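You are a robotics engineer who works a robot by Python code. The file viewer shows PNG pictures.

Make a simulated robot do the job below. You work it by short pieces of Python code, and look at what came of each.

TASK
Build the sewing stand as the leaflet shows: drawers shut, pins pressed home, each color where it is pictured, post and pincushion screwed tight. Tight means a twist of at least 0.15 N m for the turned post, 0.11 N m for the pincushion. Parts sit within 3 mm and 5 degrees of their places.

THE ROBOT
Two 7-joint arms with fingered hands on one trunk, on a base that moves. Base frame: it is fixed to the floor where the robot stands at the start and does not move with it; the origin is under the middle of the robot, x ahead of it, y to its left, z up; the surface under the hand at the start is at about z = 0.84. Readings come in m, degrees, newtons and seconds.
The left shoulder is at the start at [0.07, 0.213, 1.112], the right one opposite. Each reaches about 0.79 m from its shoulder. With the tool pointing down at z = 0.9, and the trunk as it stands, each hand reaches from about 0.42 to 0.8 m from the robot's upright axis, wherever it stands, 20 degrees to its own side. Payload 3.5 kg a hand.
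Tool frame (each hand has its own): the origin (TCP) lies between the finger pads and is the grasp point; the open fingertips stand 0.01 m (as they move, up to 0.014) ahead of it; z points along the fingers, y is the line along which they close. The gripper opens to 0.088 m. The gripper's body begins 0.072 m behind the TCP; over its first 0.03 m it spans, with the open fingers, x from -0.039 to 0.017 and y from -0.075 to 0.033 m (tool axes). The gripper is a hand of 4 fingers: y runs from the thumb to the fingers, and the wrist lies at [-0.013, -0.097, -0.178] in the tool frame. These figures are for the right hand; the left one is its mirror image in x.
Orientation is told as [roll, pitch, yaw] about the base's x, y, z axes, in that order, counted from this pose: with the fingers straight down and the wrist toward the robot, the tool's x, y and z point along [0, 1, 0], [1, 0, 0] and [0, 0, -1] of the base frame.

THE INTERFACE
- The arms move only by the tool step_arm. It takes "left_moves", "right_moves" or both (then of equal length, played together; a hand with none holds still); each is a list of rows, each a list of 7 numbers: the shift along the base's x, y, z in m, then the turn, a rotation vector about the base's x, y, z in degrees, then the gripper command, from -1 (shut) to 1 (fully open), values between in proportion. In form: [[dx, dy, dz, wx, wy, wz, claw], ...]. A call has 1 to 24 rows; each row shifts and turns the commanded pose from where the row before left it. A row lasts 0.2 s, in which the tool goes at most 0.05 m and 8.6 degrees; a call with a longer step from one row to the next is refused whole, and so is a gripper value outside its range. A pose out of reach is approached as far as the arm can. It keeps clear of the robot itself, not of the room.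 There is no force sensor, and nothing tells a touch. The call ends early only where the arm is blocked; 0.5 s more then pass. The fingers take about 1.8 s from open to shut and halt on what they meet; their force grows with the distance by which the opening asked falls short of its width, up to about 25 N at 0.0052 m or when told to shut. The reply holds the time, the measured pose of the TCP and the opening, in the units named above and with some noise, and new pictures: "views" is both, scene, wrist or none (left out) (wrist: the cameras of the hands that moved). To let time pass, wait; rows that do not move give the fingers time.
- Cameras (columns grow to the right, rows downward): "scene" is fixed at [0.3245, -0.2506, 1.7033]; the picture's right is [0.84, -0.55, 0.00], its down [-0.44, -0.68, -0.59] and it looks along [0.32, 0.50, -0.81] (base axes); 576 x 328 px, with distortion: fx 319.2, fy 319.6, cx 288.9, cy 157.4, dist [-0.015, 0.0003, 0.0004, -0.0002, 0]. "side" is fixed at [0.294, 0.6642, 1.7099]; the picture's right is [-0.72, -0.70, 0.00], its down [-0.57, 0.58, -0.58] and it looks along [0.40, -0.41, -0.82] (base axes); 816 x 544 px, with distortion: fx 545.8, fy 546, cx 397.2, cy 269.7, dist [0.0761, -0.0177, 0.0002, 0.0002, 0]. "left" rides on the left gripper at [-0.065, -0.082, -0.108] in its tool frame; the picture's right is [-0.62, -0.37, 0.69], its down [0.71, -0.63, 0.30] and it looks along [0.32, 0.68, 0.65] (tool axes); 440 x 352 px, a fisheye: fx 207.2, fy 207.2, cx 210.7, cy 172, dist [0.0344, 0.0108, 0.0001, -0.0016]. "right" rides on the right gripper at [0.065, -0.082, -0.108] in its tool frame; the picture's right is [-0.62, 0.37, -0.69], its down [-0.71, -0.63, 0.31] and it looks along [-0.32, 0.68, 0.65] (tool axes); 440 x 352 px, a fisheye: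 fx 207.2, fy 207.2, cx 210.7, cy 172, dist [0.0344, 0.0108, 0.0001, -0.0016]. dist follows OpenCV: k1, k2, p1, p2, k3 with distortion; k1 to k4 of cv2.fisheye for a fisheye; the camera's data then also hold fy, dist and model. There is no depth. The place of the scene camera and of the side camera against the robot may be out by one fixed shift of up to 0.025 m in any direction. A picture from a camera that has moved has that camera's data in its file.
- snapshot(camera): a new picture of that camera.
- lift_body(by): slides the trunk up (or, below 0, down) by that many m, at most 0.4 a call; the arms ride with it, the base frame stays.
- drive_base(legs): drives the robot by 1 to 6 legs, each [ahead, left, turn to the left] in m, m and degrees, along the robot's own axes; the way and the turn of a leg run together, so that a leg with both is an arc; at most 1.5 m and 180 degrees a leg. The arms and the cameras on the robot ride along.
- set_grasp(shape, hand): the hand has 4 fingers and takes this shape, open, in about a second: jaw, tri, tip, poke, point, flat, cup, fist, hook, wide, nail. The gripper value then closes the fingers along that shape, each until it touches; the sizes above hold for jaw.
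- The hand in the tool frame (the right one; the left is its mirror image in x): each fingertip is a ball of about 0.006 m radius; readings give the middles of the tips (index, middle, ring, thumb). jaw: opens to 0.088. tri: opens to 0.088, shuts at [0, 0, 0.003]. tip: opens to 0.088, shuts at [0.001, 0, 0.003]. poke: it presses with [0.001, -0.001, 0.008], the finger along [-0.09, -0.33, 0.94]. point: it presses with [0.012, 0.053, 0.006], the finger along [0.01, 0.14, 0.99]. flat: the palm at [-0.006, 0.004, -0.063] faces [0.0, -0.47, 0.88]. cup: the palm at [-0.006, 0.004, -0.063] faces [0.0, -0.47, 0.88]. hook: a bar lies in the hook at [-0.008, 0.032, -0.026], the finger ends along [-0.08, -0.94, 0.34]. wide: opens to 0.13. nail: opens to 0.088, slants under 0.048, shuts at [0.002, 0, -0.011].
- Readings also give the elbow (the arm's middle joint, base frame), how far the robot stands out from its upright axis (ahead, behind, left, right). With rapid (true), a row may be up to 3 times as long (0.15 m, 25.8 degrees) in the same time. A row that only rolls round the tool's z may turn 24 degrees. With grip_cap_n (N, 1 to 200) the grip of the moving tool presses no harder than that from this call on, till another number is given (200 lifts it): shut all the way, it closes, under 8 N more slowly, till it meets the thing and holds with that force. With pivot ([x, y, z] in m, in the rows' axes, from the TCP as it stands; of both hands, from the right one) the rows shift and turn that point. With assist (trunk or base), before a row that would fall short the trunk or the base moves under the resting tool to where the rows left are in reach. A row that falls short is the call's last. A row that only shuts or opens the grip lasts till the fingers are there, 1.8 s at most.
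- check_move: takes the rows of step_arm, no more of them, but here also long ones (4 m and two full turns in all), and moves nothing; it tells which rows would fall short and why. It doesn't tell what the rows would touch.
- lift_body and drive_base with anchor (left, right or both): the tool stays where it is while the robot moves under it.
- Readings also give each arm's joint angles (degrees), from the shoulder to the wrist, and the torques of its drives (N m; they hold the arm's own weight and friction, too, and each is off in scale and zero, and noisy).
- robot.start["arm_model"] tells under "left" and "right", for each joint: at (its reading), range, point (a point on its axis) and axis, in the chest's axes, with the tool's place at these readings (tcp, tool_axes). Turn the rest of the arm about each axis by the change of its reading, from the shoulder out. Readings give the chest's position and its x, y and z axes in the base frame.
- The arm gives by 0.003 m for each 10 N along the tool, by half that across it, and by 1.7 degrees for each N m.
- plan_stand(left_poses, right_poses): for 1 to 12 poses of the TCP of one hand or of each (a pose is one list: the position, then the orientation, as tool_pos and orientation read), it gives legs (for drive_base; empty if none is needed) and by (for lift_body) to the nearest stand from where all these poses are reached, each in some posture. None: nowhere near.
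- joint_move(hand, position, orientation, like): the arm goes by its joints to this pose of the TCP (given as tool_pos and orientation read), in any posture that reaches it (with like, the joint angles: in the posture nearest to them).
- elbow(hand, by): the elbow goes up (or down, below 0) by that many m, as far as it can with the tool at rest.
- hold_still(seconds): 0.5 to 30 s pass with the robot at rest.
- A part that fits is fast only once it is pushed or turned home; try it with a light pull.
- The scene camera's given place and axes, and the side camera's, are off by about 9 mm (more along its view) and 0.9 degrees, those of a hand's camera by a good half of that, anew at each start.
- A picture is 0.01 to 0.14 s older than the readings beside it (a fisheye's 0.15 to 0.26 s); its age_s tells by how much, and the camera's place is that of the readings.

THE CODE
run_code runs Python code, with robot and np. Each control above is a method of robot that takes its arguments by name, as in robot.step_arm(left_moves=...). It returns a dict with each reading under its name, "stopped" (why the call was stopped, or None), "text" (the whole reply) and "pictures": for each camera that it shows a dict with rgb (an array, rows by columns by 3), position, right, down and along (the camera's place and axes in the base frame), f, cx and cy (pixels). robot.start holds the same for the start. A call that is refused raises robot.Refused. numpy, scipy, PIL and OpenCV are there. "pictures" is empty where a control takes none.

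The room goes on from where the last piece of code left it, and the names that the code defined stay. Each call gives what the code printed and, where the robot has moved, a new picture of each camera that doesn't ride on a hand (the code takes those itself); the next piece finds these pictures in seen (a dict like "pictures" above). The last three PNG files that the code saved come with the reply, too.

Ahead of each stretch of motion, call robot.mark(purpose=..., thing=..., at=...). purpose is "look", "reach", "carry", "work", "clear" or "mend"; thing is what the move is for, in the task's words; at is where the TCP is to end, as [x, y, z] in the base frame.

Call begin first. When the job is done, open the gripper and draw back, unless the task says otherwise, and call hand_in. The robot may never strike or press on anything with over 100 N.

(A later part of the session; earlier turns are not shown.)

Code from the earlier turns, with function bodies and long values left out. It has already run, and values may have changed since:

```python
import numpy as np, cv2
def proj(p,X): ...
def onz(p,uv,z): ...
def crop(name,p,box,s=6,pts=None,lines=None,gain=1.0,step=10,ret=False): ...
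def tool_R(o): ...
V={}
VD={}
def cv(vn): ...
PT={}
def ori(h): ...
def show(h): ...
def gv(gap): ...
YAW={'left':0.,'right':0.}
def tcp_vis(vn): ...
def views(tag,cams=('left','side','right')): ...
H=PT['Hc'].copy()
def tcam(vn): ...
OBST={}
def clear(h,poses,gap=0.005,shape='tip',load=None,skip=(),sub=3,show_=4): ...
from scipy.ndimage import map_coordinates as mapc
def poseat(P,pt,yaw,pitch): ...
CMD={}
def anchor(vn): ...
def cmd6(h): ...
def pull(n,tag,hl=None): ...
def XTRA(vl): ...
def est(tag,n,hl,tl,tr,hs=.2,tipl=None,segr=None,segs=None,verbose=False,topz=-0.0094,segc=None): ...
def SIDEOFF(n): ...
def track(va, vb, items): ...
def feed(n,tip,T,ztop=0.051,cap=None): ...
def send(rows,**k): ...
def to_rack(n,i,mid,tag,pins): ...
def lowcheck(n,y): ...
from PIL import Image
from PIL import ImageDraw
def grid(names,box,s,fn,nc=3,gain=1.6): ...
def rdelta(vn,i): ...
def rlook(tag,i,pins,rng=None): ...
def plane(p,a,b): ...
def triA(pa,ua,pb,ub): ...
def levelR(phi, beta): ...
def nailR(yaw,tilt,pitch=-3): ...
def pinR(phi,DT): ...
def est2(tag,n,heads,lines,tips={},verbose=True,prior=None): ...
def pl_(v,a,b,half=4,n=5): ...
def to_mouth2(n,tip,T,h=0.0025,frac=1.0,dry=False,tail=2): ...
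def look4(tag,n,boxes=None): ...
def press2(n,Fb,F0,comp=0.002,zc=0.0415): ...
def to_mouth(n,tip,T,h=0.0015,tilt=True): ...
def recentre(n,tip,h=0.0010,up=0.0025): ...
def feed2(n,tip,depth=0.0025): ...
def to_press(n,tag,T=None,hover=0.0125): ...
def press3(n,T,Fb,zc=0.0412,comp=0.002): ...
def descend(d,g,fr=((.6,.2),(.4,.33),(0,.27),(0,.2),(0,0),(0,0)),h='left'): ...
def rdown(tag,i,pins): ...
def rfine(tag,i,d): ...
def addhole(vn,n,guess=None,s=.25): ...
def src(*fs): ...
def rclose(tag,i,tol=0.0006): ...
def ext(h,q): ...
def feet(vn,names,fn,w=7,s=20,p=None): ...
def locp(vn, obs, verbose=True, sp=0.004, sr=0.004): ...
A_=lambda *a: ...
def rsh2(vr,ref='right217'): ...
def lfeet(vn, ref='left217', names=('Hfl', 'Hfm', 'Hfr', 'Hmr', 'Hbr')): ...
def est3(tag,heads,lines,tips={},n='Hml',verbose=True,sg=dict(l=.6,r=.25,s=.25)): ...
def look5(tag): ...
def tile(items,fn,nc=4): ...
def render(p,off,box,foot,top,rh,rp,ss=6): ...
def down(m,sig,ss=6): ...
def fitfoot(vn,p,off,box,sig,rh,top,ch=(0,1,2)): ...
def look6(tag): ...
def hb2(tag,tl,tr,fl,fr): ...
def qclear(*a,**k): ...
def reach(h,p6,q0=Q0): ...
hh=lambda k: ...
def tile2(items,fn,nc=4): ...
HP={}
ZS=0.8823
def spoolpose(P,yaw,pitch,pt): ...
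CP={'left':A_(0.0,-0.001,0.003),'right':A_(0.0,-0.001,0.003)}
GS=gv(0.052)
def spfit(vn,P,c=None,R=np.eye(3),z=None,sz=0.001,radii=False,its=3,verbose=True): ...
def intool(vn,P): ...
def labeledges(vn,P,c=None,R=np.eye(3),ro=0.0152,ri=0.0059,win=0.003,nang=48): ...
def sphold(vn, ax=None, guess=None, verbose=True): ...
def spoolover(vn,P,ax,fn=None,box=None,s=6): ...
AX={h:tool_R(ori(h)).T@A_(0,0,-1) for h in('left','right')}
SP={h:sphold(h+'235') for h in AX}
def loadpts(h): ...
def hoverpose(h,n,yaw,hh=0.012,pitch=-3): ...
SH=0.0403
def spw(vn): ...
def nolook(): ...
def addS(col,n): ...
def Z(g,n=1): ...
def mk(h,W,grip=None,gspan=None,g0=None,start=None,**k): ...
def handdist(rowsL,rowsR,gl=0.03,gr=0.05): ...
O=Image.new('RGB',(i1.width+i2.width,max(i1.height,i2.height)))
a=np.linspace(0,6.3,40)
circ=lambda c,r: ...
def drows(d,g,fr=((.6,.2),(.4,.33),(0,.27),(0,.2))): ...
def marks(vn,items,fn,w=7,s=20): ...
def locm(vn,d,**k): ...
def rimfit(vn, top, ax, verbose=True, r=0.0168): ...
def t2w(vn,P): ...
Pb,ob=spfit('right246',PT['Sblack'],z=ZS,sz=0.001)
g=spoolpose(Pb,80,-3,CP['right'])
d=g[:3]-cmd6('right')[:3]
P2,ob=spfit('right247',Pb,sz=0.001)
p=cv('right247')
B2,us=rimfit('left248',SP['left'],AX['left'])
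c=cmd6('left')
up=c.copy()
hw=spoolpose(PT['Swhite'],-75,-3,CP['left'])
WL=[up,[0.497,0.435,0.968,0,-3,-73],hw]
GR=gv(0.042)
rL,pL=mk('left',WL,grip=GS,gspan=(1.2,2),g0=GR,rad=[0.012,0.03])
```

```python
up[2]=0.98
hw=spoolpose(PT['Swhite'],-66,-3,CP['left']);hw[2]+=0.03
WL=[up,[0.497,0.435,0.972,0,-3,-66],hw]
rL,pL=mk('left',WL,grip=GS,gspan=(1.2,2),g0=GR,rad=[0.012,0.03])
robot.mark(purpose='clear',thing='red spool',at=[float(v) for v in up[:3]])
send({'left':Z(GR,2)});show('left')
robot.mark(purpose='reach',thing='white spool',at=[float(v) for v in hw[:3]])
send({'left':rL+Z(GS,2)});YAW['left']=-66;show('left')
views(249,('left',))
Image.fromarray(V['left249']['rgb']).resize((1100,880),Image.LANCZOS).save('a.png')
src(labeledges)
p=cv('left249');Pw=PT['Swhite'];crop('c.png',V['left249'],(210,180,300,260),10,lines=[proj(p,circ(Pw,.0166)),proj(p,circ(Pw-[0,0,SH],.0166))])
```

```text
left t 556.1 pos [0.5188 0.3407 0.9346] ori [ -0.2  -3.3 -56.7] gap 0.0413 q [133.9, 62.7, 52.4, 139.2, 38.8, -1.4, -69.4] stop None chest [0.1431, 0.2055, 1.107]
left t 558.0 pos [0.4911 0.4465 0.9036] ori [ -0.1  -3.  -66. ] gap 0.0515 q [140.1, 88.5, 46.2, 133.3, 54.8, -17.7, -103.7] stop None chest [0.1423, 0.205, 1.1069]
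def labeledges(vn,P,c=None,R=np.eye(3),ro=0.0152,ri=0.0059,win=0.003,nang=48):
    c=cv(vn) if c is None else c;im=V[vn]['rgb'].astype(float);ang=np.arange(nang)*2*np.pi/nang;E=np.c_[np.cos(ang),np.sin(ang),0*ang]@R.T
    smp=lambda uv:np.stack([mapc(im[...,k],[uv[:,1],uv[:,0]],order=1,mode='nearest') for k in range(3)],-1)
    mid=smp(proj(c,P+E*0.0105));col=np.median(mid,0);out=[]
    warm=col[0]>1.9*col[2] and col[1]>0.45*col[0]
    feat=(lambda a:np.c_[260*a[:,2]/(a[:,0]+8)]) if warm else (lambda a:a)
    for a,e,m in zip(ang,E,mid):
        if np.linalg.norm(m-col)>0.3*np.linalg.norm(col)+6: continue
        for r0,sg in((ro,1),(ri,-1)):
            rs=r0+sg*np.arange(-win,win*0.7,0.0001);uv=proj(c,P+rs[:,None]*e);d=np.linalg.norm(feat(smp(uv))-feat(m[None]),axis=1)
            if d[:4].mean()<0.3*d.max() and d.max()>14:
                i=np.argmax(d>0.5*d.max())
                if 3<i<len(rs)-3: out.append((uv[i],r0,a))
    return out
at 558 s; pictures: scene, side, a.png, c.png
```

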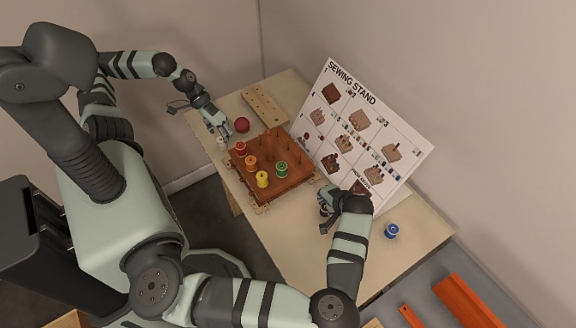

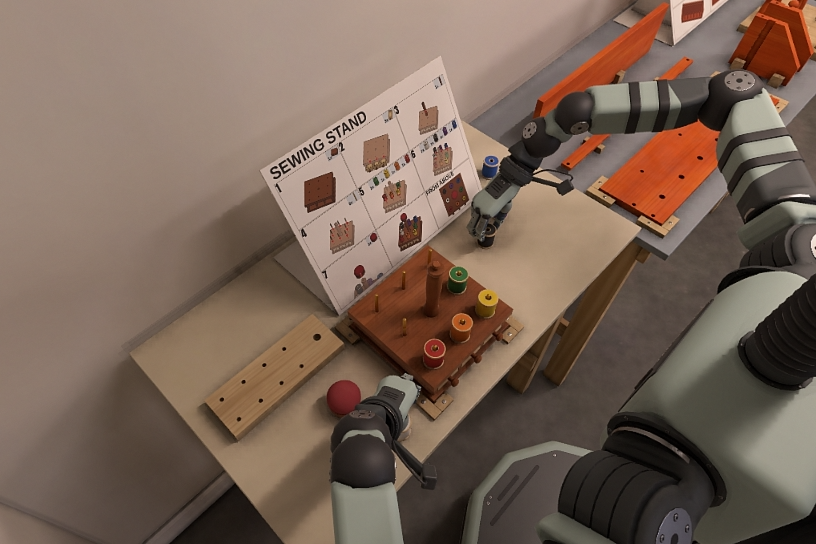

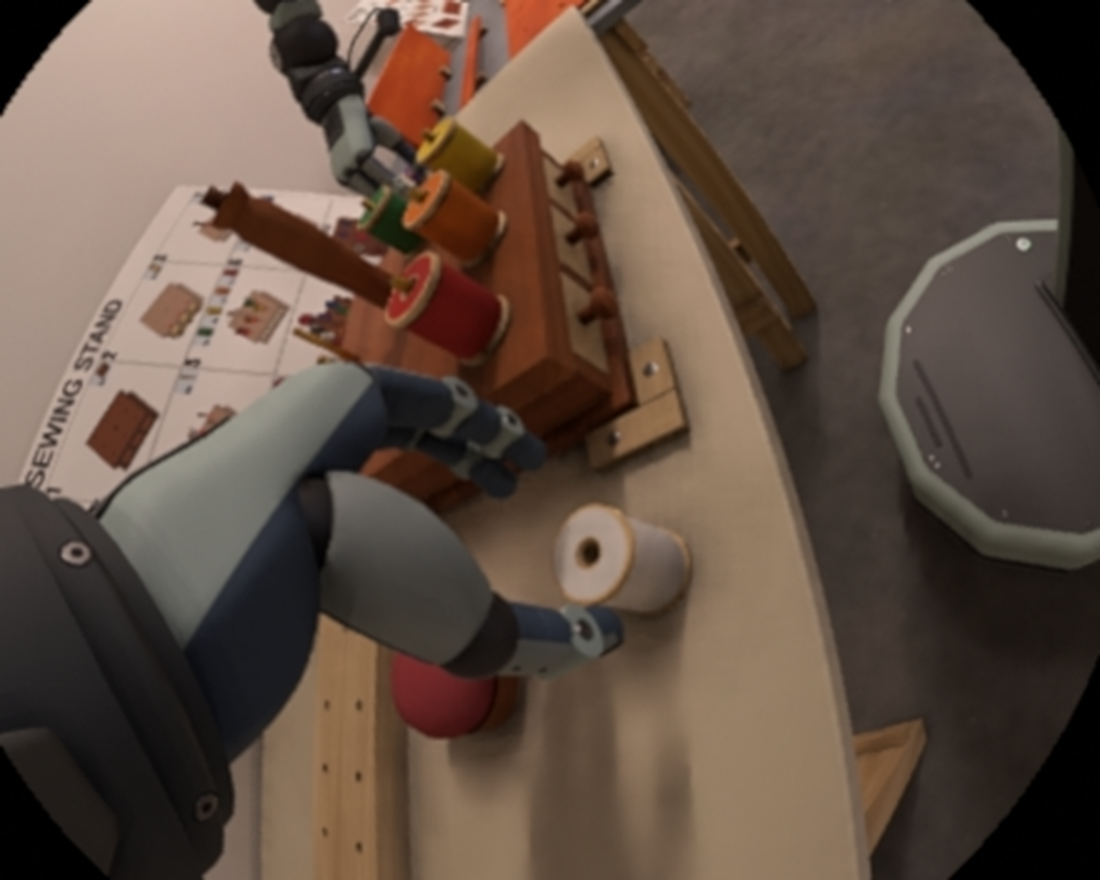

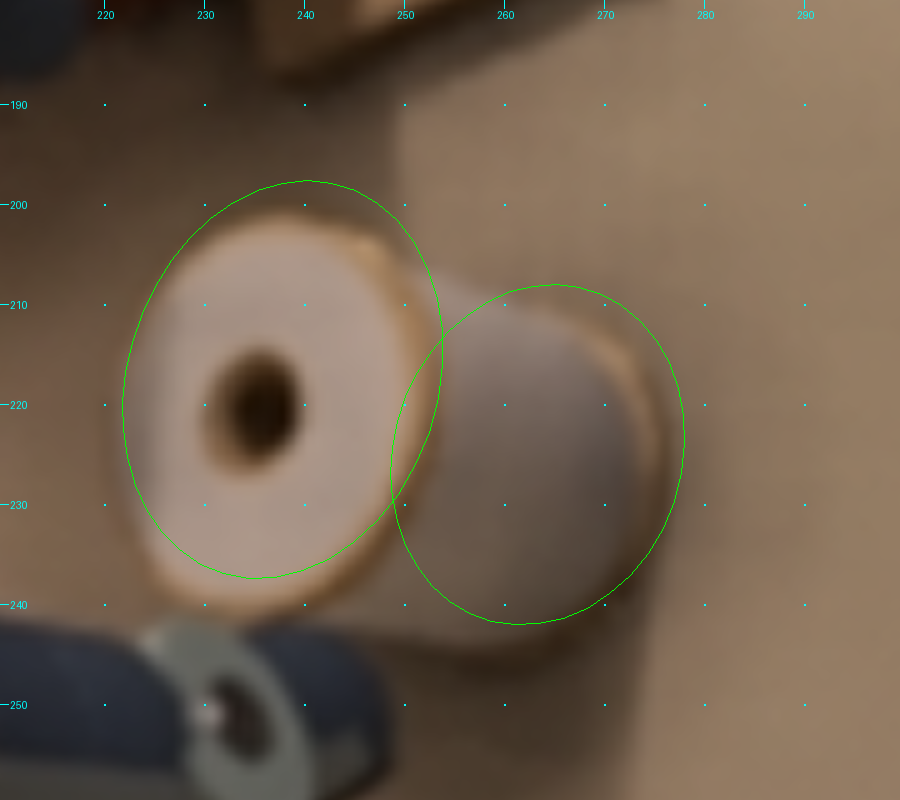

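```python
def labeledges(vn,P,c=None,R=np.eye(3),ro=0.0152,ri=0.0059,win=0.003,nang=48):
    c=cv(vn) if c is None else c;im=V[vn]['rgb'].astype(float);ang=np.arange(nang)*2*np.pi/nang;E=np.c_[np.cos(ang),np.sin(ang),0*ang]@R.T
    smp=lambda uv:np.stack([mapc(im[...,k],[uv[:,1],uv[:,0]],order=1,mode='nearest') for k in range(3)],-1)
    mid=smp(proj(c,P+E*0.0105));col=np.median(mid,0);out=[]
    white=col.min()>75 and col.min()>0.7*col.max()
    warm=(col[0]>1.9*col[2] and col[1]>0.45*col[0]) or white
    feat=(lambda a:np.c_[260*a[:,2]/(a[:,0]+(0 if white else 8))]) if warm else (lambda a:a)
    for a,e,m in zip(ang,E,mid):
        if np.linalg.norm(m-col)>0.3*np.linalg.norm(col)+6: continue
        for r0,sg in((ro,1),(ri,-1)):
            rs=r0+sg*np.arange(-win,win*0.7,0.0001);uv=proj(c,P+rs[:,None]*e);d=np.linalg.norm(feat(smp(uv))-feat(m[None]),axis=1)
            if d[:4].mean()<0.3*d.max() and d.max()>14:
                i=np.argmax(d>(min(0.5*d.max(),22) if white else 0.5*d.max()))
                if 3<i<len(rs)-3: out.append((uv[i],r0,a))
    return out
locm('left249',{}) if False else None
g0=onz(cv('left249'),np.array([235.0,220.8]),ZS);print(g0)
Pw,ob=spfit('left249',np.ravel(g0),z=ZS,sz=0.001);print((intool('left249',Pw)*1000).round(1))
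p=cv('left249');crop('c.png',V['left249'],(210,180,300,260),10,lines=[proj(p,circ(Pw,.0166)),proj(p,circ(Pw-[0,0,SH],.0166))],pts=[o[0] for o in ob][::2])
```

```text
[0.494  0.4477 0.8823]
left249 top [0.4941 0.4478 0.8826] radii [14.7   5.65] n 48 48 rms 0.1
[ 2.1 -0.6 22. ]
at 558 s; pictures: c.png
```

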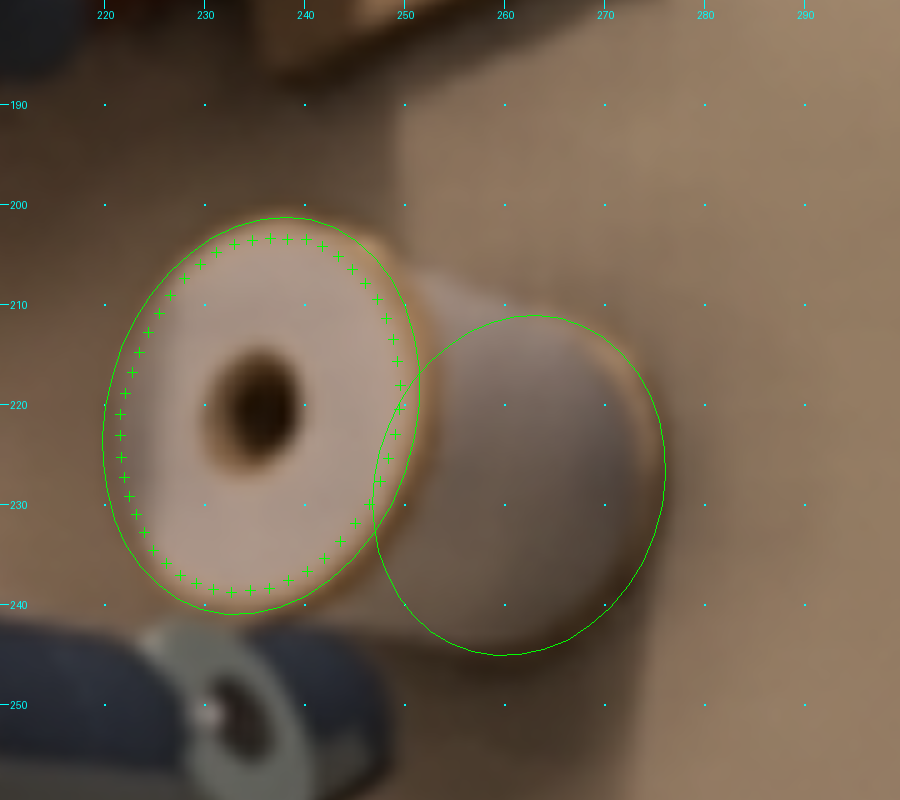

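```python
cm0=CMD['left'];off=cm0[0]-tcp_vis('left249');print('tracked - this view',(off*1000).round(1))
anchor('left249');g=spoolpose(Pw,-66,-3,CP['left']+[-0.0005,0,0]);d=g[:3]-cmd6('left')[:3];print((d*1000).round(1))
CMD['left']=cm0
robot.mark(purpose='reach',thing='white spool',at=[float(v) for v in g[:3]])
send({'left':drows(d,GS)+Z(GS,2)});show('left')
views(250,('left',))
P2,ob=spfit('left250',Pw,sz=0.001);print('white in tool',(intool('left250',P2)*1000).round(1))
p=cv('left250');crop('c.png',V['left250'],(175,160,295,270),6,gain=1.3,lines=[proj(p,circ(P2,.0166)),proj(p,circ(P2-[0,0,SH],.0166))])
```

```text
tracked - this view [ 0.  -2.9  0.8]
[  2.9  -0.2 -29. ]
left t 559.3 pos [0.4969 0.4478 0.8741] ori [ -0.1  -3.  -66.1] gap 0.0515 q [135.6, 87.2, 42.1, 131.4, 49.1, -14.1, -107.9] stop None chest [0.1423, 0.205, 1.1069]
left250 top [0.4943 0.4486 0.8821] radii [14.7   5.73] n 45 48 rms 0.1
white in tool [-1.9 -1.1 -8.1]
at 559 s; pictures: scene, side, c.png
```

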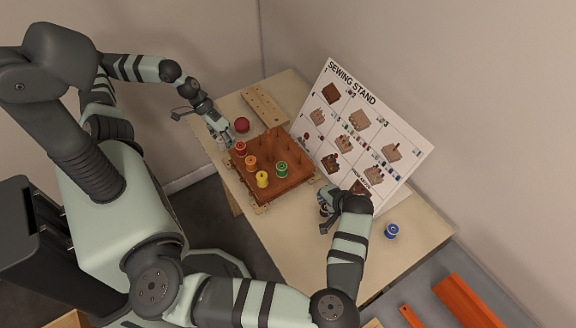

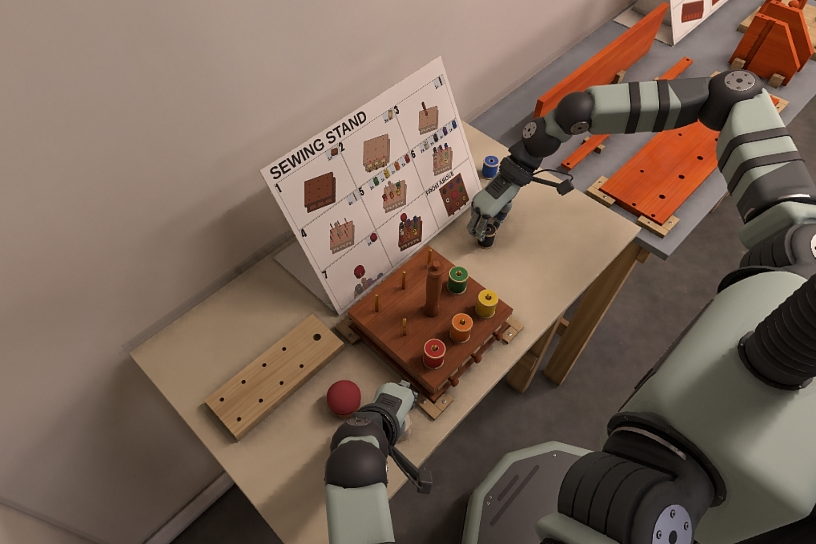

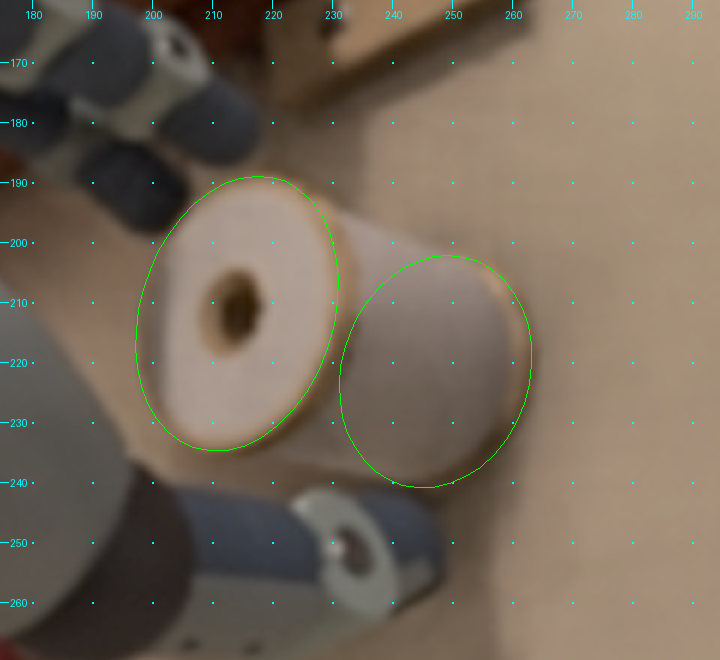

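```python
send({'left':Z(-1,4)},grip_cap_n=5);show('left')
views(251,('left',))
AX['left']=tool_R(ori('left')).T@A_(0,0,-1);SP['left']=sphold('left251',guess=A_(-0.002,-0.001,-0.008))
spoolover('left251',SP['left'],AX['left']).save('c.png')
OBST.pop('Swhite')
c=cmd6('left');up=c.copy();up[2]=0.975;up[0]+=0.008
hL=hoverpose('left','Hml',-45)
WL=[up,[0.55,0.40,1.003,0,-3,-54],hL]
rL,pL=mk('left',WL,rad=[0.04,0.04]);clear('left',pL,gap=0.03,shape='tri',load=loadpts('left'),show_=6)
print(len(rL),robot.check_move(left_moves=rL+[[0,0,-0.032,0,0,0,-1]]*2)['text'][:100])
```

```text
left t 561.6 pos [0.4968 0.4477 0.8743] ori [ -0.1  -3.  -66.1] gap 0.0253 q [135.6, 87.2, 42.1, 131.4, 49.1, -14.1, -107.8] stop None chest [0.1423, 0.2049, 1.1069]
left251 top in tool [-3.  -1.1 -8.7] radii [14.74  5.74] n 38 38 tips res [-0.7  0.3 -0.5]
clear [('Pml', 12, 7.3, [-0.003, 0.009, 0.028]), ('post', 21, 8.0, [-0.007, 0.037, -0.033]), ('stand', 27, 0.0, [-0.007, 0.036, -0.027]), ('stud', 29, 8.0, [-0.007, 0.037, -0.033]), ('Sred', 34, 6.3, [-0.015, -0.003, 0.028]), ('cushion', 36, 0.0, [0.033, 0.004, -0.019])]
8 every row is in reach
left fingertips at the last pose, as now bent (base frame): [[0.597, 0.325, 0.
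at 562 s; pictures: scene, side, c.png
```

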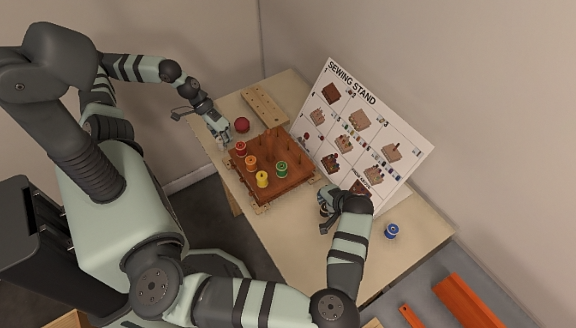

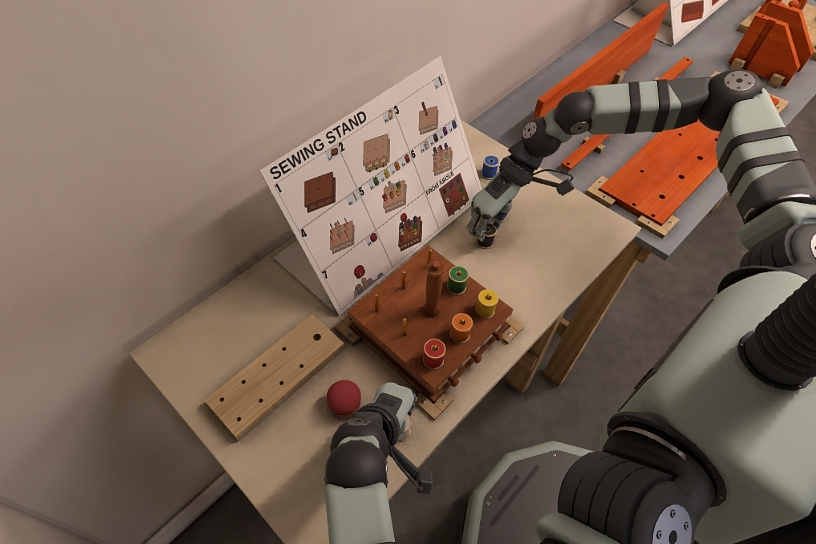

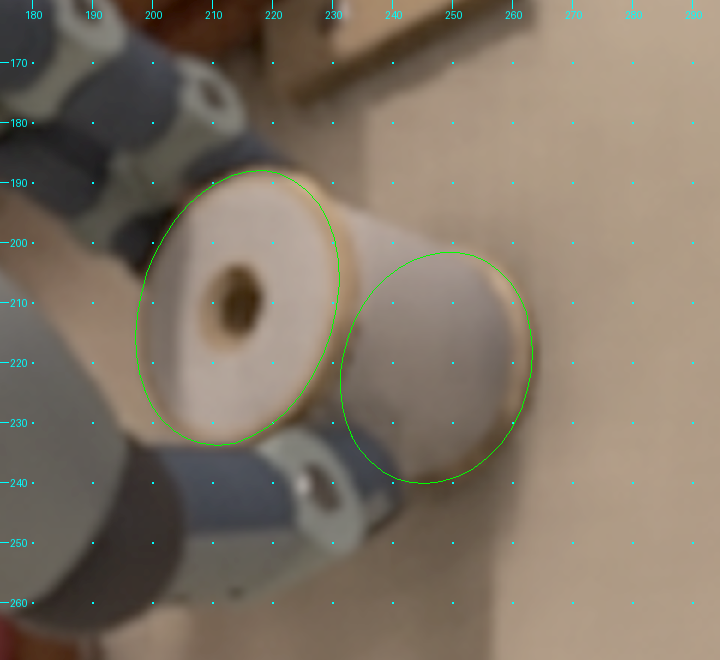

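```python
robot.mark(purpose='carry',thing='white spool to its pin',at=[float(v) for v in hL[:3]])
send({'left':rL+Z(-1,2)});YAW['left']=-45;show('left')
views(252,('left','side'))
Image.fromarray(V['left252']['rgb']).resize((1100,880),Image.LANCZOS).save('b.png')
sp=sphold('left252',guess=SP['left']);B,us=rimfit('left252',SP['left'],AX['left'])
crop('c.png',V['left252'],(185,180,305,280),7,gain=1.5,pts=us,lines=[proj(tcam('left252'),SP['left']+AX['left']*z+0.0166*np.c_[np.cos(a),np.sin(a),0*a]) for z in (0,SH)])
marks('left252',['Hml','^Hfl','^Hfm','^Hfr','^Hmr','Cfr','Cfl','big'],'a.png',w=7)
```

```text
left t 563.8 pos [0.5895 0.3425 0.995 ] ori [  0.2  -3.2 -45.3] gap 0.0251 q [135.9, 54.4, 58.5, 125.8, 44.1, -6.1, -58.8] stop None chest [0.1425, 0.2053, 1.1105]
left252 top in tool [-3.7 -1.6 -8.9] radii [14.73  5.81] n 48 48 tips res [-0.1 -0.5 -1.7]
left252 bottom shift [0.2 0.3 0. ] n 29 med 0.33
at 564 s; pictures: scene, side, b.png, c.png, a.png
```

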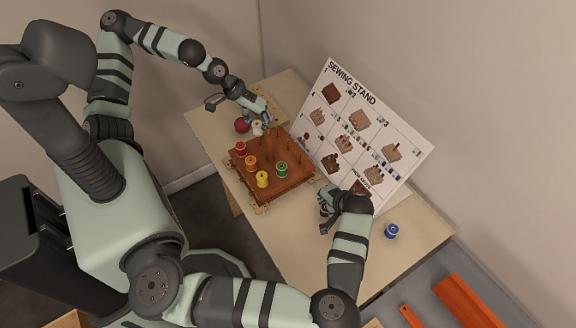

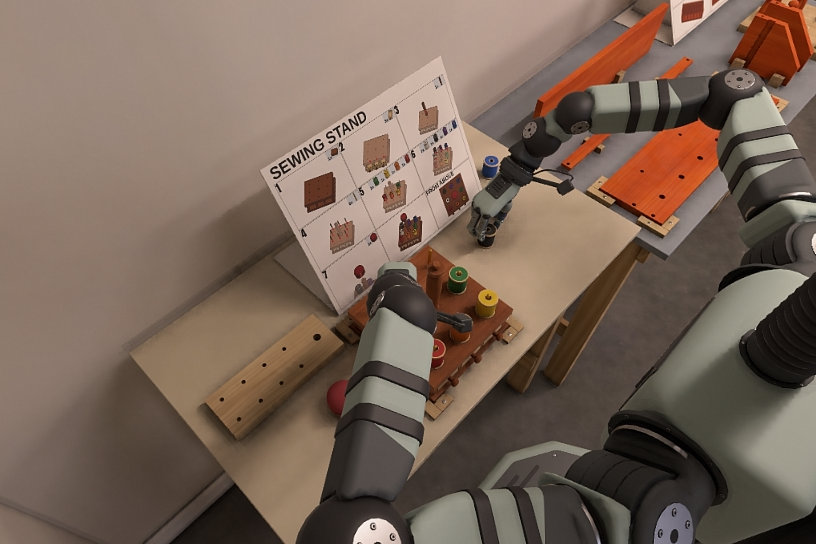

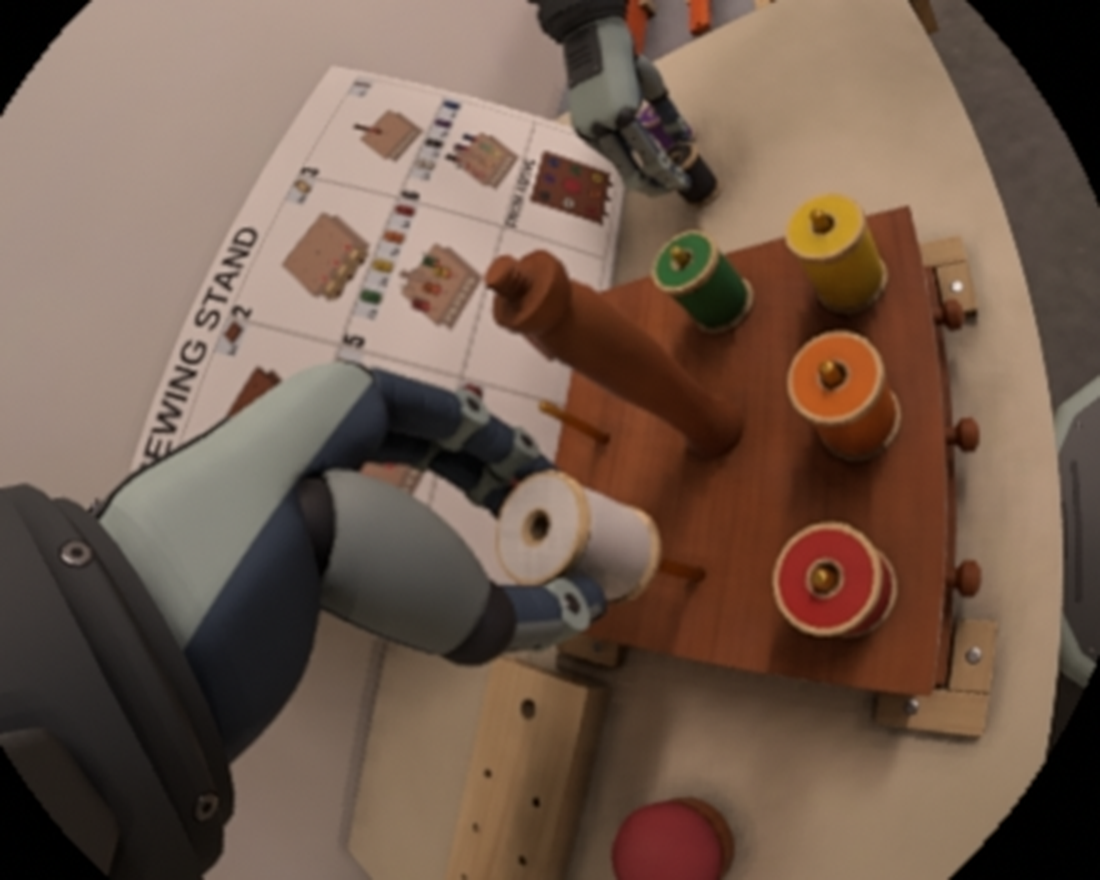

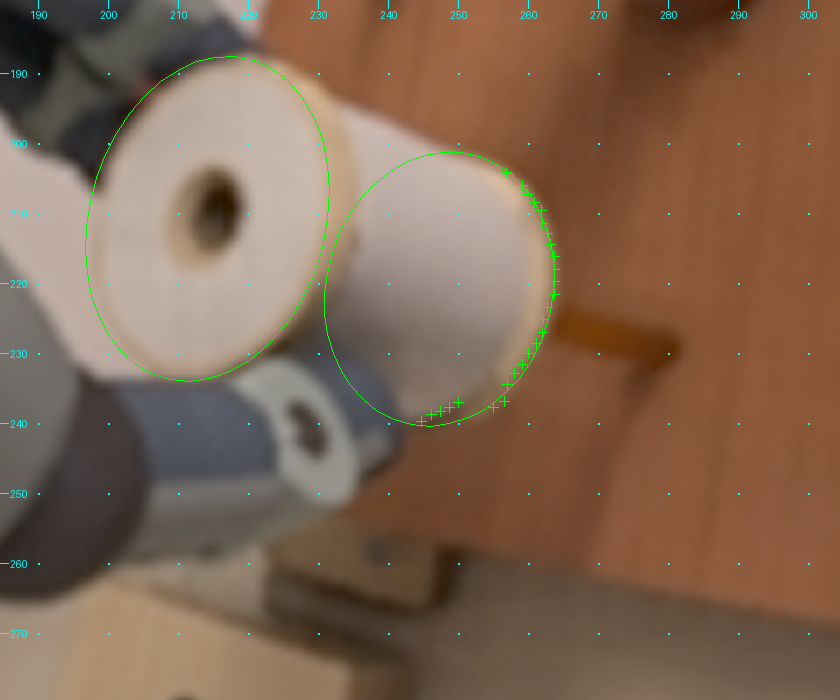

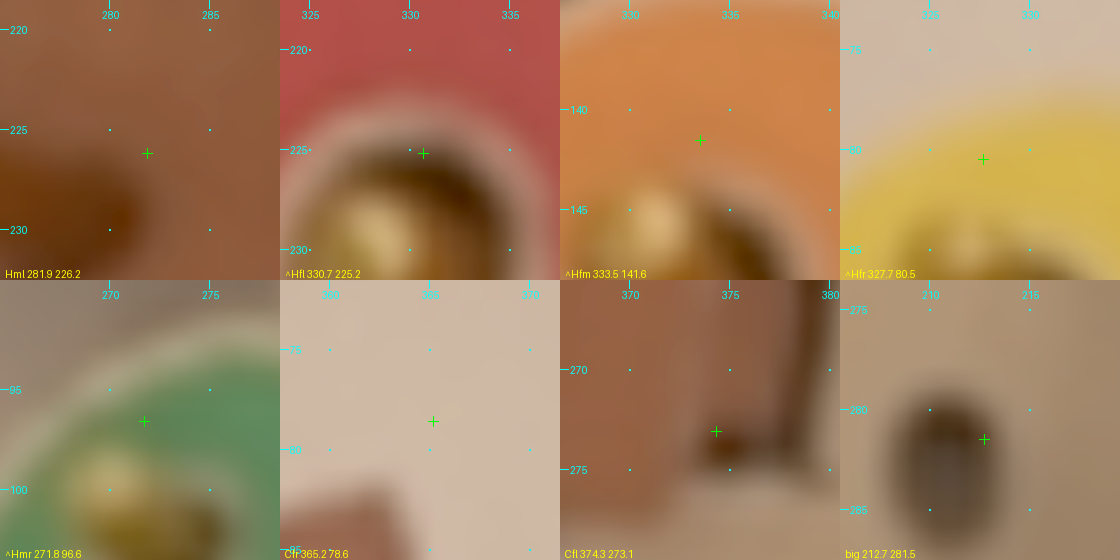

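```python
locm('left252',{'Hml':(279.3,229.3),'^Hfl':(328.3,230),'^Hfm':(331,146.3),'^Hfr':(326.7,85.5),'^Hmr':(270,100),'Cfr':(363.2,81.7),'Cfl':(372.5,277.6),'big':(210.7,283.0)})
print('bottom-head',((t2w('left252',B)-HP['Hml'])*1000).round(1),'unshifted',((t2w('left252',SP['left']+AX['left']*SH)-HP['Hml'])*1000).round(1),'top fit',((t2w('left252',sp+AX['left']*SH)-HP['Hml'])*1000).round(1))
marks('left252',['Hml','Hbm','^Hbm','^Hfl'],'a.png')
```

```text
left252 [ 1.3 -3.3 -0.1] [ 0.09  0.25 -0.07] res [[0.3, 0.3], [-0.6, 0.2], [0.4, -0.3], [-0.6, -1.5], [-0.0, -0.2], [0.7, -0.0], [-1.1, -0.4], [0.2, 0.6]] vis-read [-0.7 -0.8 -0. ]
bottom-head [ 0.3 -0.  13.4] unshifted [-0.   0.1 13.4] top fit [-0.9 -0.  13.6]
at 564 s; pictures: a.png
```

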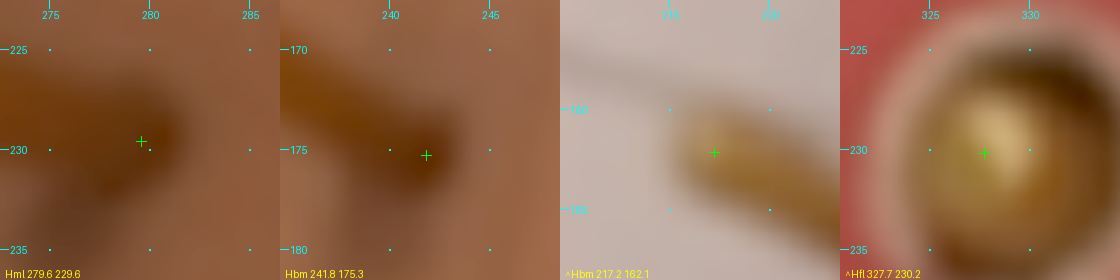

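```python
anchor('left252')
robot.mark(purpose='carry',thing='white spool onto its pin',at=[0.5895,0.3425,0.933])
send({'left':[[0,0,-z,0,0,0,-1] for z in(0.004,0.005,0.005,0.005,0.005)]+Z(-1,2)});show('left')
views(253,('left',))
sp2=sphold('left253',guess=SP['left']);B2,us=rimfit('left253',SP['left'],AX['left'])
crop('c.png',V['left253'],(185,180,305,280),7,gain=1.5,pts=us,lines=[proj(tcam('left253'),SP['left']+AX['left']*z+0.0166*np.c_[np.cos(a),np.sin(a),0*a]) for z in (0,SH)])
```

```text
left t 565.3 pos [0.5904 0.3436 0.9699] ori [  0.   -3.1 -44.9] gap 0.0251 q [132.8, 54.5, 56.6, 126.8, 41.8, -2.0, -60.0] stop None chest [0.1427, 0.2051, 1.1105]
left253 top in tool [-3.9 -1.7 -9. ] radii [14.84  5.85] n 48 48 tips res [-0.  -0.2 -1.8]
left253 bottom shift [ 1.1 -0.1 -0. ] n 31 med 0.16
at 565 s; pictures: scene, side, c.png
```

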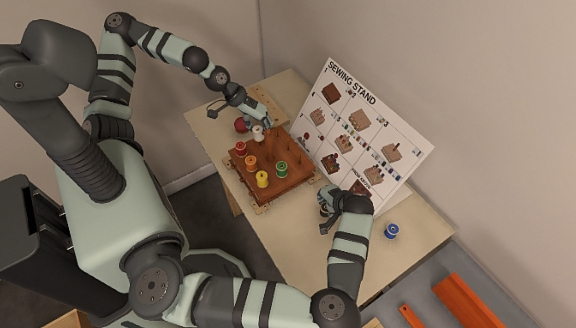

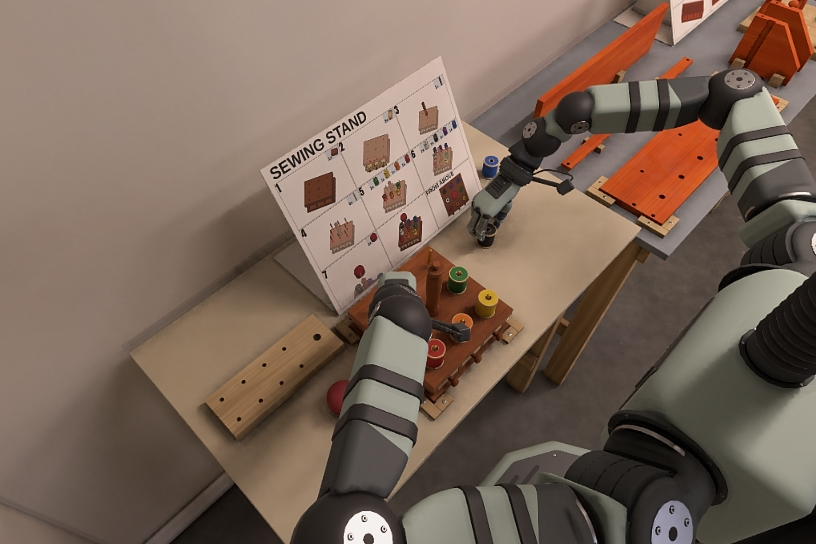

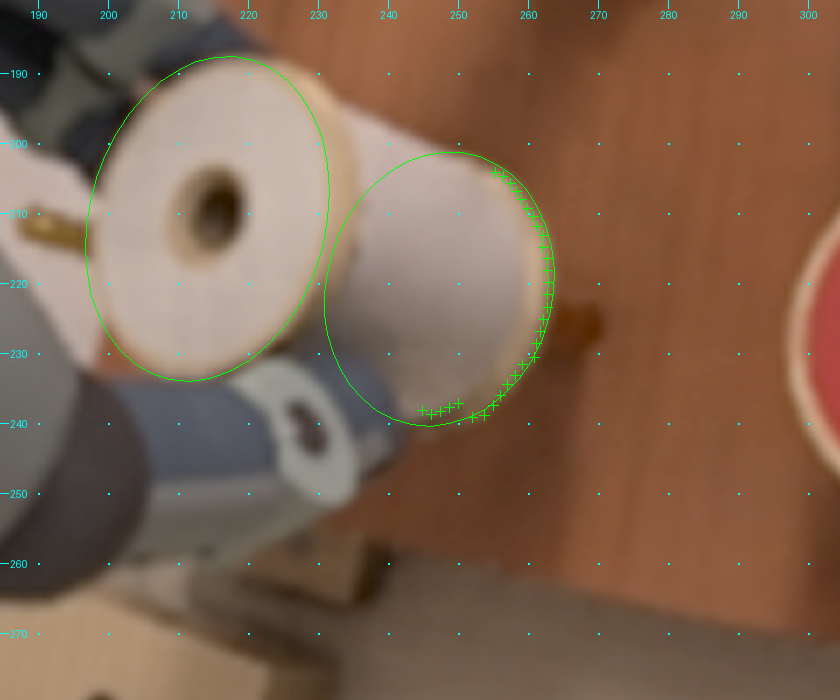

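```python
send({'left':[[-0.0004,-0.0004,-0.008,0,0,0,-1],[-0.0003,-0.0003,-0.011,0,0,0,-1]]+[[0,0,-z,0,0,0,-1] for z in (0.008,0.006,0.0036)]+Z(-1,2)});show('left')
views(254,('left',))
sp2=sphold('left254',guess=SP['left'])
crop('c.png',V['left254'],(175,150,305,280),6,gain=1.5)
C0=A_(0.588,0.479,0.87);ims=[]
for vn in V:
    p=V[vn]
    if p.get('cam') not in('left','right'): continue
    try: c=cv(vn)
    except Exception: continue
    w=C0-c['position'];D=np.linalg.norm(w)
    if w@c['along']/D<0.3: continue
    u=proj(c,C0)[0]
    if 25<u[0]<415 and 25<u[1]<327 and D<0.3: ims.append((vn,round(D,3),round(np.degrees(np.arcsin(-w[2]/D))),u.round()))
print(len(ims));print(sorted(ims,key=lambda x:x[2])[:25])
```

```text
left t 566.8 pos [0.5898 0.3429 0.9333] ori [  0.2  -3.2 -44.9] gap 0.0251 q [128.0, 54.6, 53.9, 127.3, 37.8, 3.4, -63.2] stop None chest [0.1425, 0.205, 1.1106]
left254 top in tool [-3.4 -1.5 -9.8] radii [14.58  5.7 ] n 44 42 tips res [-0.1 -0.7 -1.5]
29
[('left250', np.float64(0.22), 31, array([156., 267.])), ('left251', np.float64(0.22), 31, array([156., 267.])), ('left249', np.float64(0.241), 36, array([178., 270.])), ('left35', np.float64(0.266), 49, array([234., 326.])), ('left34', np.float64(0.266), 50, array([235., 327.])), ('left43', np.float64(0.298), 54, array([374.,  98.])), ('left44', np.float64(0.297), 54, array([377.,  98.])), ('left45', np.float64(0.295), 54, array([379., 102.])), ('left46', np.float64(0.297), 54, array([377.,  98.])), ('left41', np.float64(0.3), 55, array([379., 102.])), ('left42', np.float64(0.299), 55, array([378., 100.])), ('left236', np.float64(0.291), 58, array([266., 318.])), ('left237', np.float64(0.29), 58, array([268., 315.])), ('left238', np.float64(0.291), 58, array([266., 318.])), ('left25', np.float64(0.178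), 63, array([285., 309.])), ('left56', np.float64(0.152), 65, array([309., 325.])), ('left57', np.float64(0.153), 66, array([313., 322.])), ('left51', np.float64(0.152), 67, array([312., 315.])), ('left52', np.float64(0.152), 67, array([312., 315.])), ('left58', np.float64(0.153), 67, array([315., 317.])), ('left55', np.float64(0.164), 69, array([325., 318.])), ('left53', np.float64(0.181), 71, array([322., 303.])), ('left54', np.float64(0.181), 71, array([322., 303.])), ('left59', np.float64(0.176), 71, array([325., 307.])), ('left50', np.float64(0.185), 72, array([325., 302.]))]
at 567 s; pictures: scene, side, c.png
```

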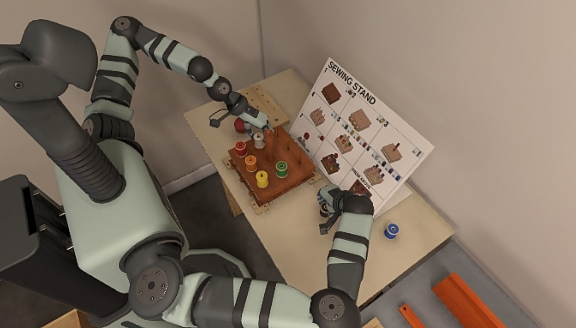

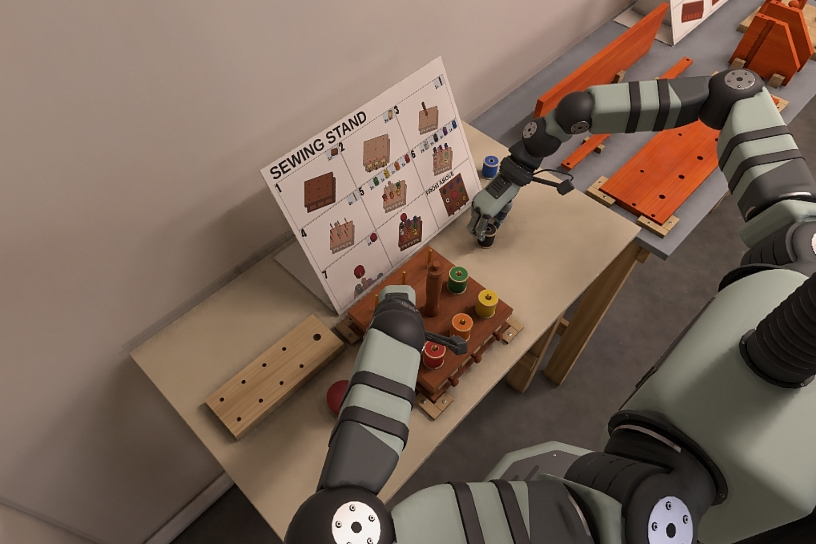

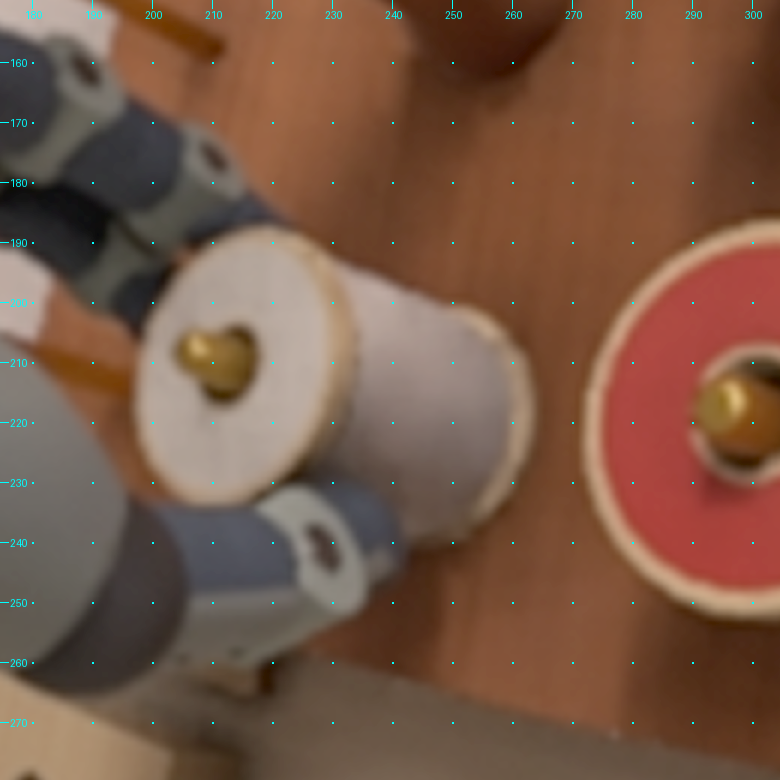

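```python
names=['left250','left249','left236','right242','right236','left25','left252','left246','side249']
ims=[]
for vn in names:
    c=cv(vn);u=proj(c,C0)[0];D=np.linalg.norm(C0-c['position']);w=int(c['f']*0.05/D);w=max(w,20);s=max(1,int(round(190/w)))
    im=crop('x.png',V[vn],(u[0]-w,u[1]-w,u[0]+w,u[1]+w),s,gain=1.8,ret=True).resize((380,380));ImageDraw.Draw(im).text((5,368),vn,fill=(255,255,0));ims.append(im)
O=Image.new('RGB',(1140,1140))
for i,im in enumerate(ims): O.paste(im,((i%3)*380,(i//3)*380))
O.save('a.png')
crop('b.png',V['side249'],(340,200,440,300),9,gain=1.2)
```

```text
Traceback (most recent call last):
  File "code420", line 4, in <module>
    c=cv(vn);u=proj(c,C0)[0];D=np.linalg.norm(C0-c['position']);w=int(c['f']*0.05/D);w=max(w,20);s=max(1,int(round(190/w)))
  File "code7", line 24, in cv
    def cv(vn): return cal(V[vn],vn)
                           ~^^^^
KeyError: 'side249'
at 567 s; pictures: none, as the robot has not moved
```

```python
names=['left250','left249','left236','right242','right236','left25','left252','left246','side248']
ims=[]
for vn in names:
    c=cv(vn);u=proj(c,C0)[0];D=np.linalg.norm(C0-c['position']);w=int(c['f']*0.05/D);w=max(w,20);s=max(1,int(round(190/w)))
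    im=crop('x.png',V[vn],(u[0]-w,u[1]-w,u[0]+w,u[1]+w),s,gain=1.8,ret=True).resize((380,380));ImageDraw.Draw(im).text((5,368),vn,fill=(255,255,0));ims.append(im)
O=Image.new('RGB',(1140,1140))
for i,im in enumerate(ims): O.paste(im,((i%3)*380,(i//3)*380))
O.save('a.png')
crop('b.png',V['right242'],(240,230,340,352),8,gain=1.2)
```

```text
at 567 s; pictures: a.png, b.png
```

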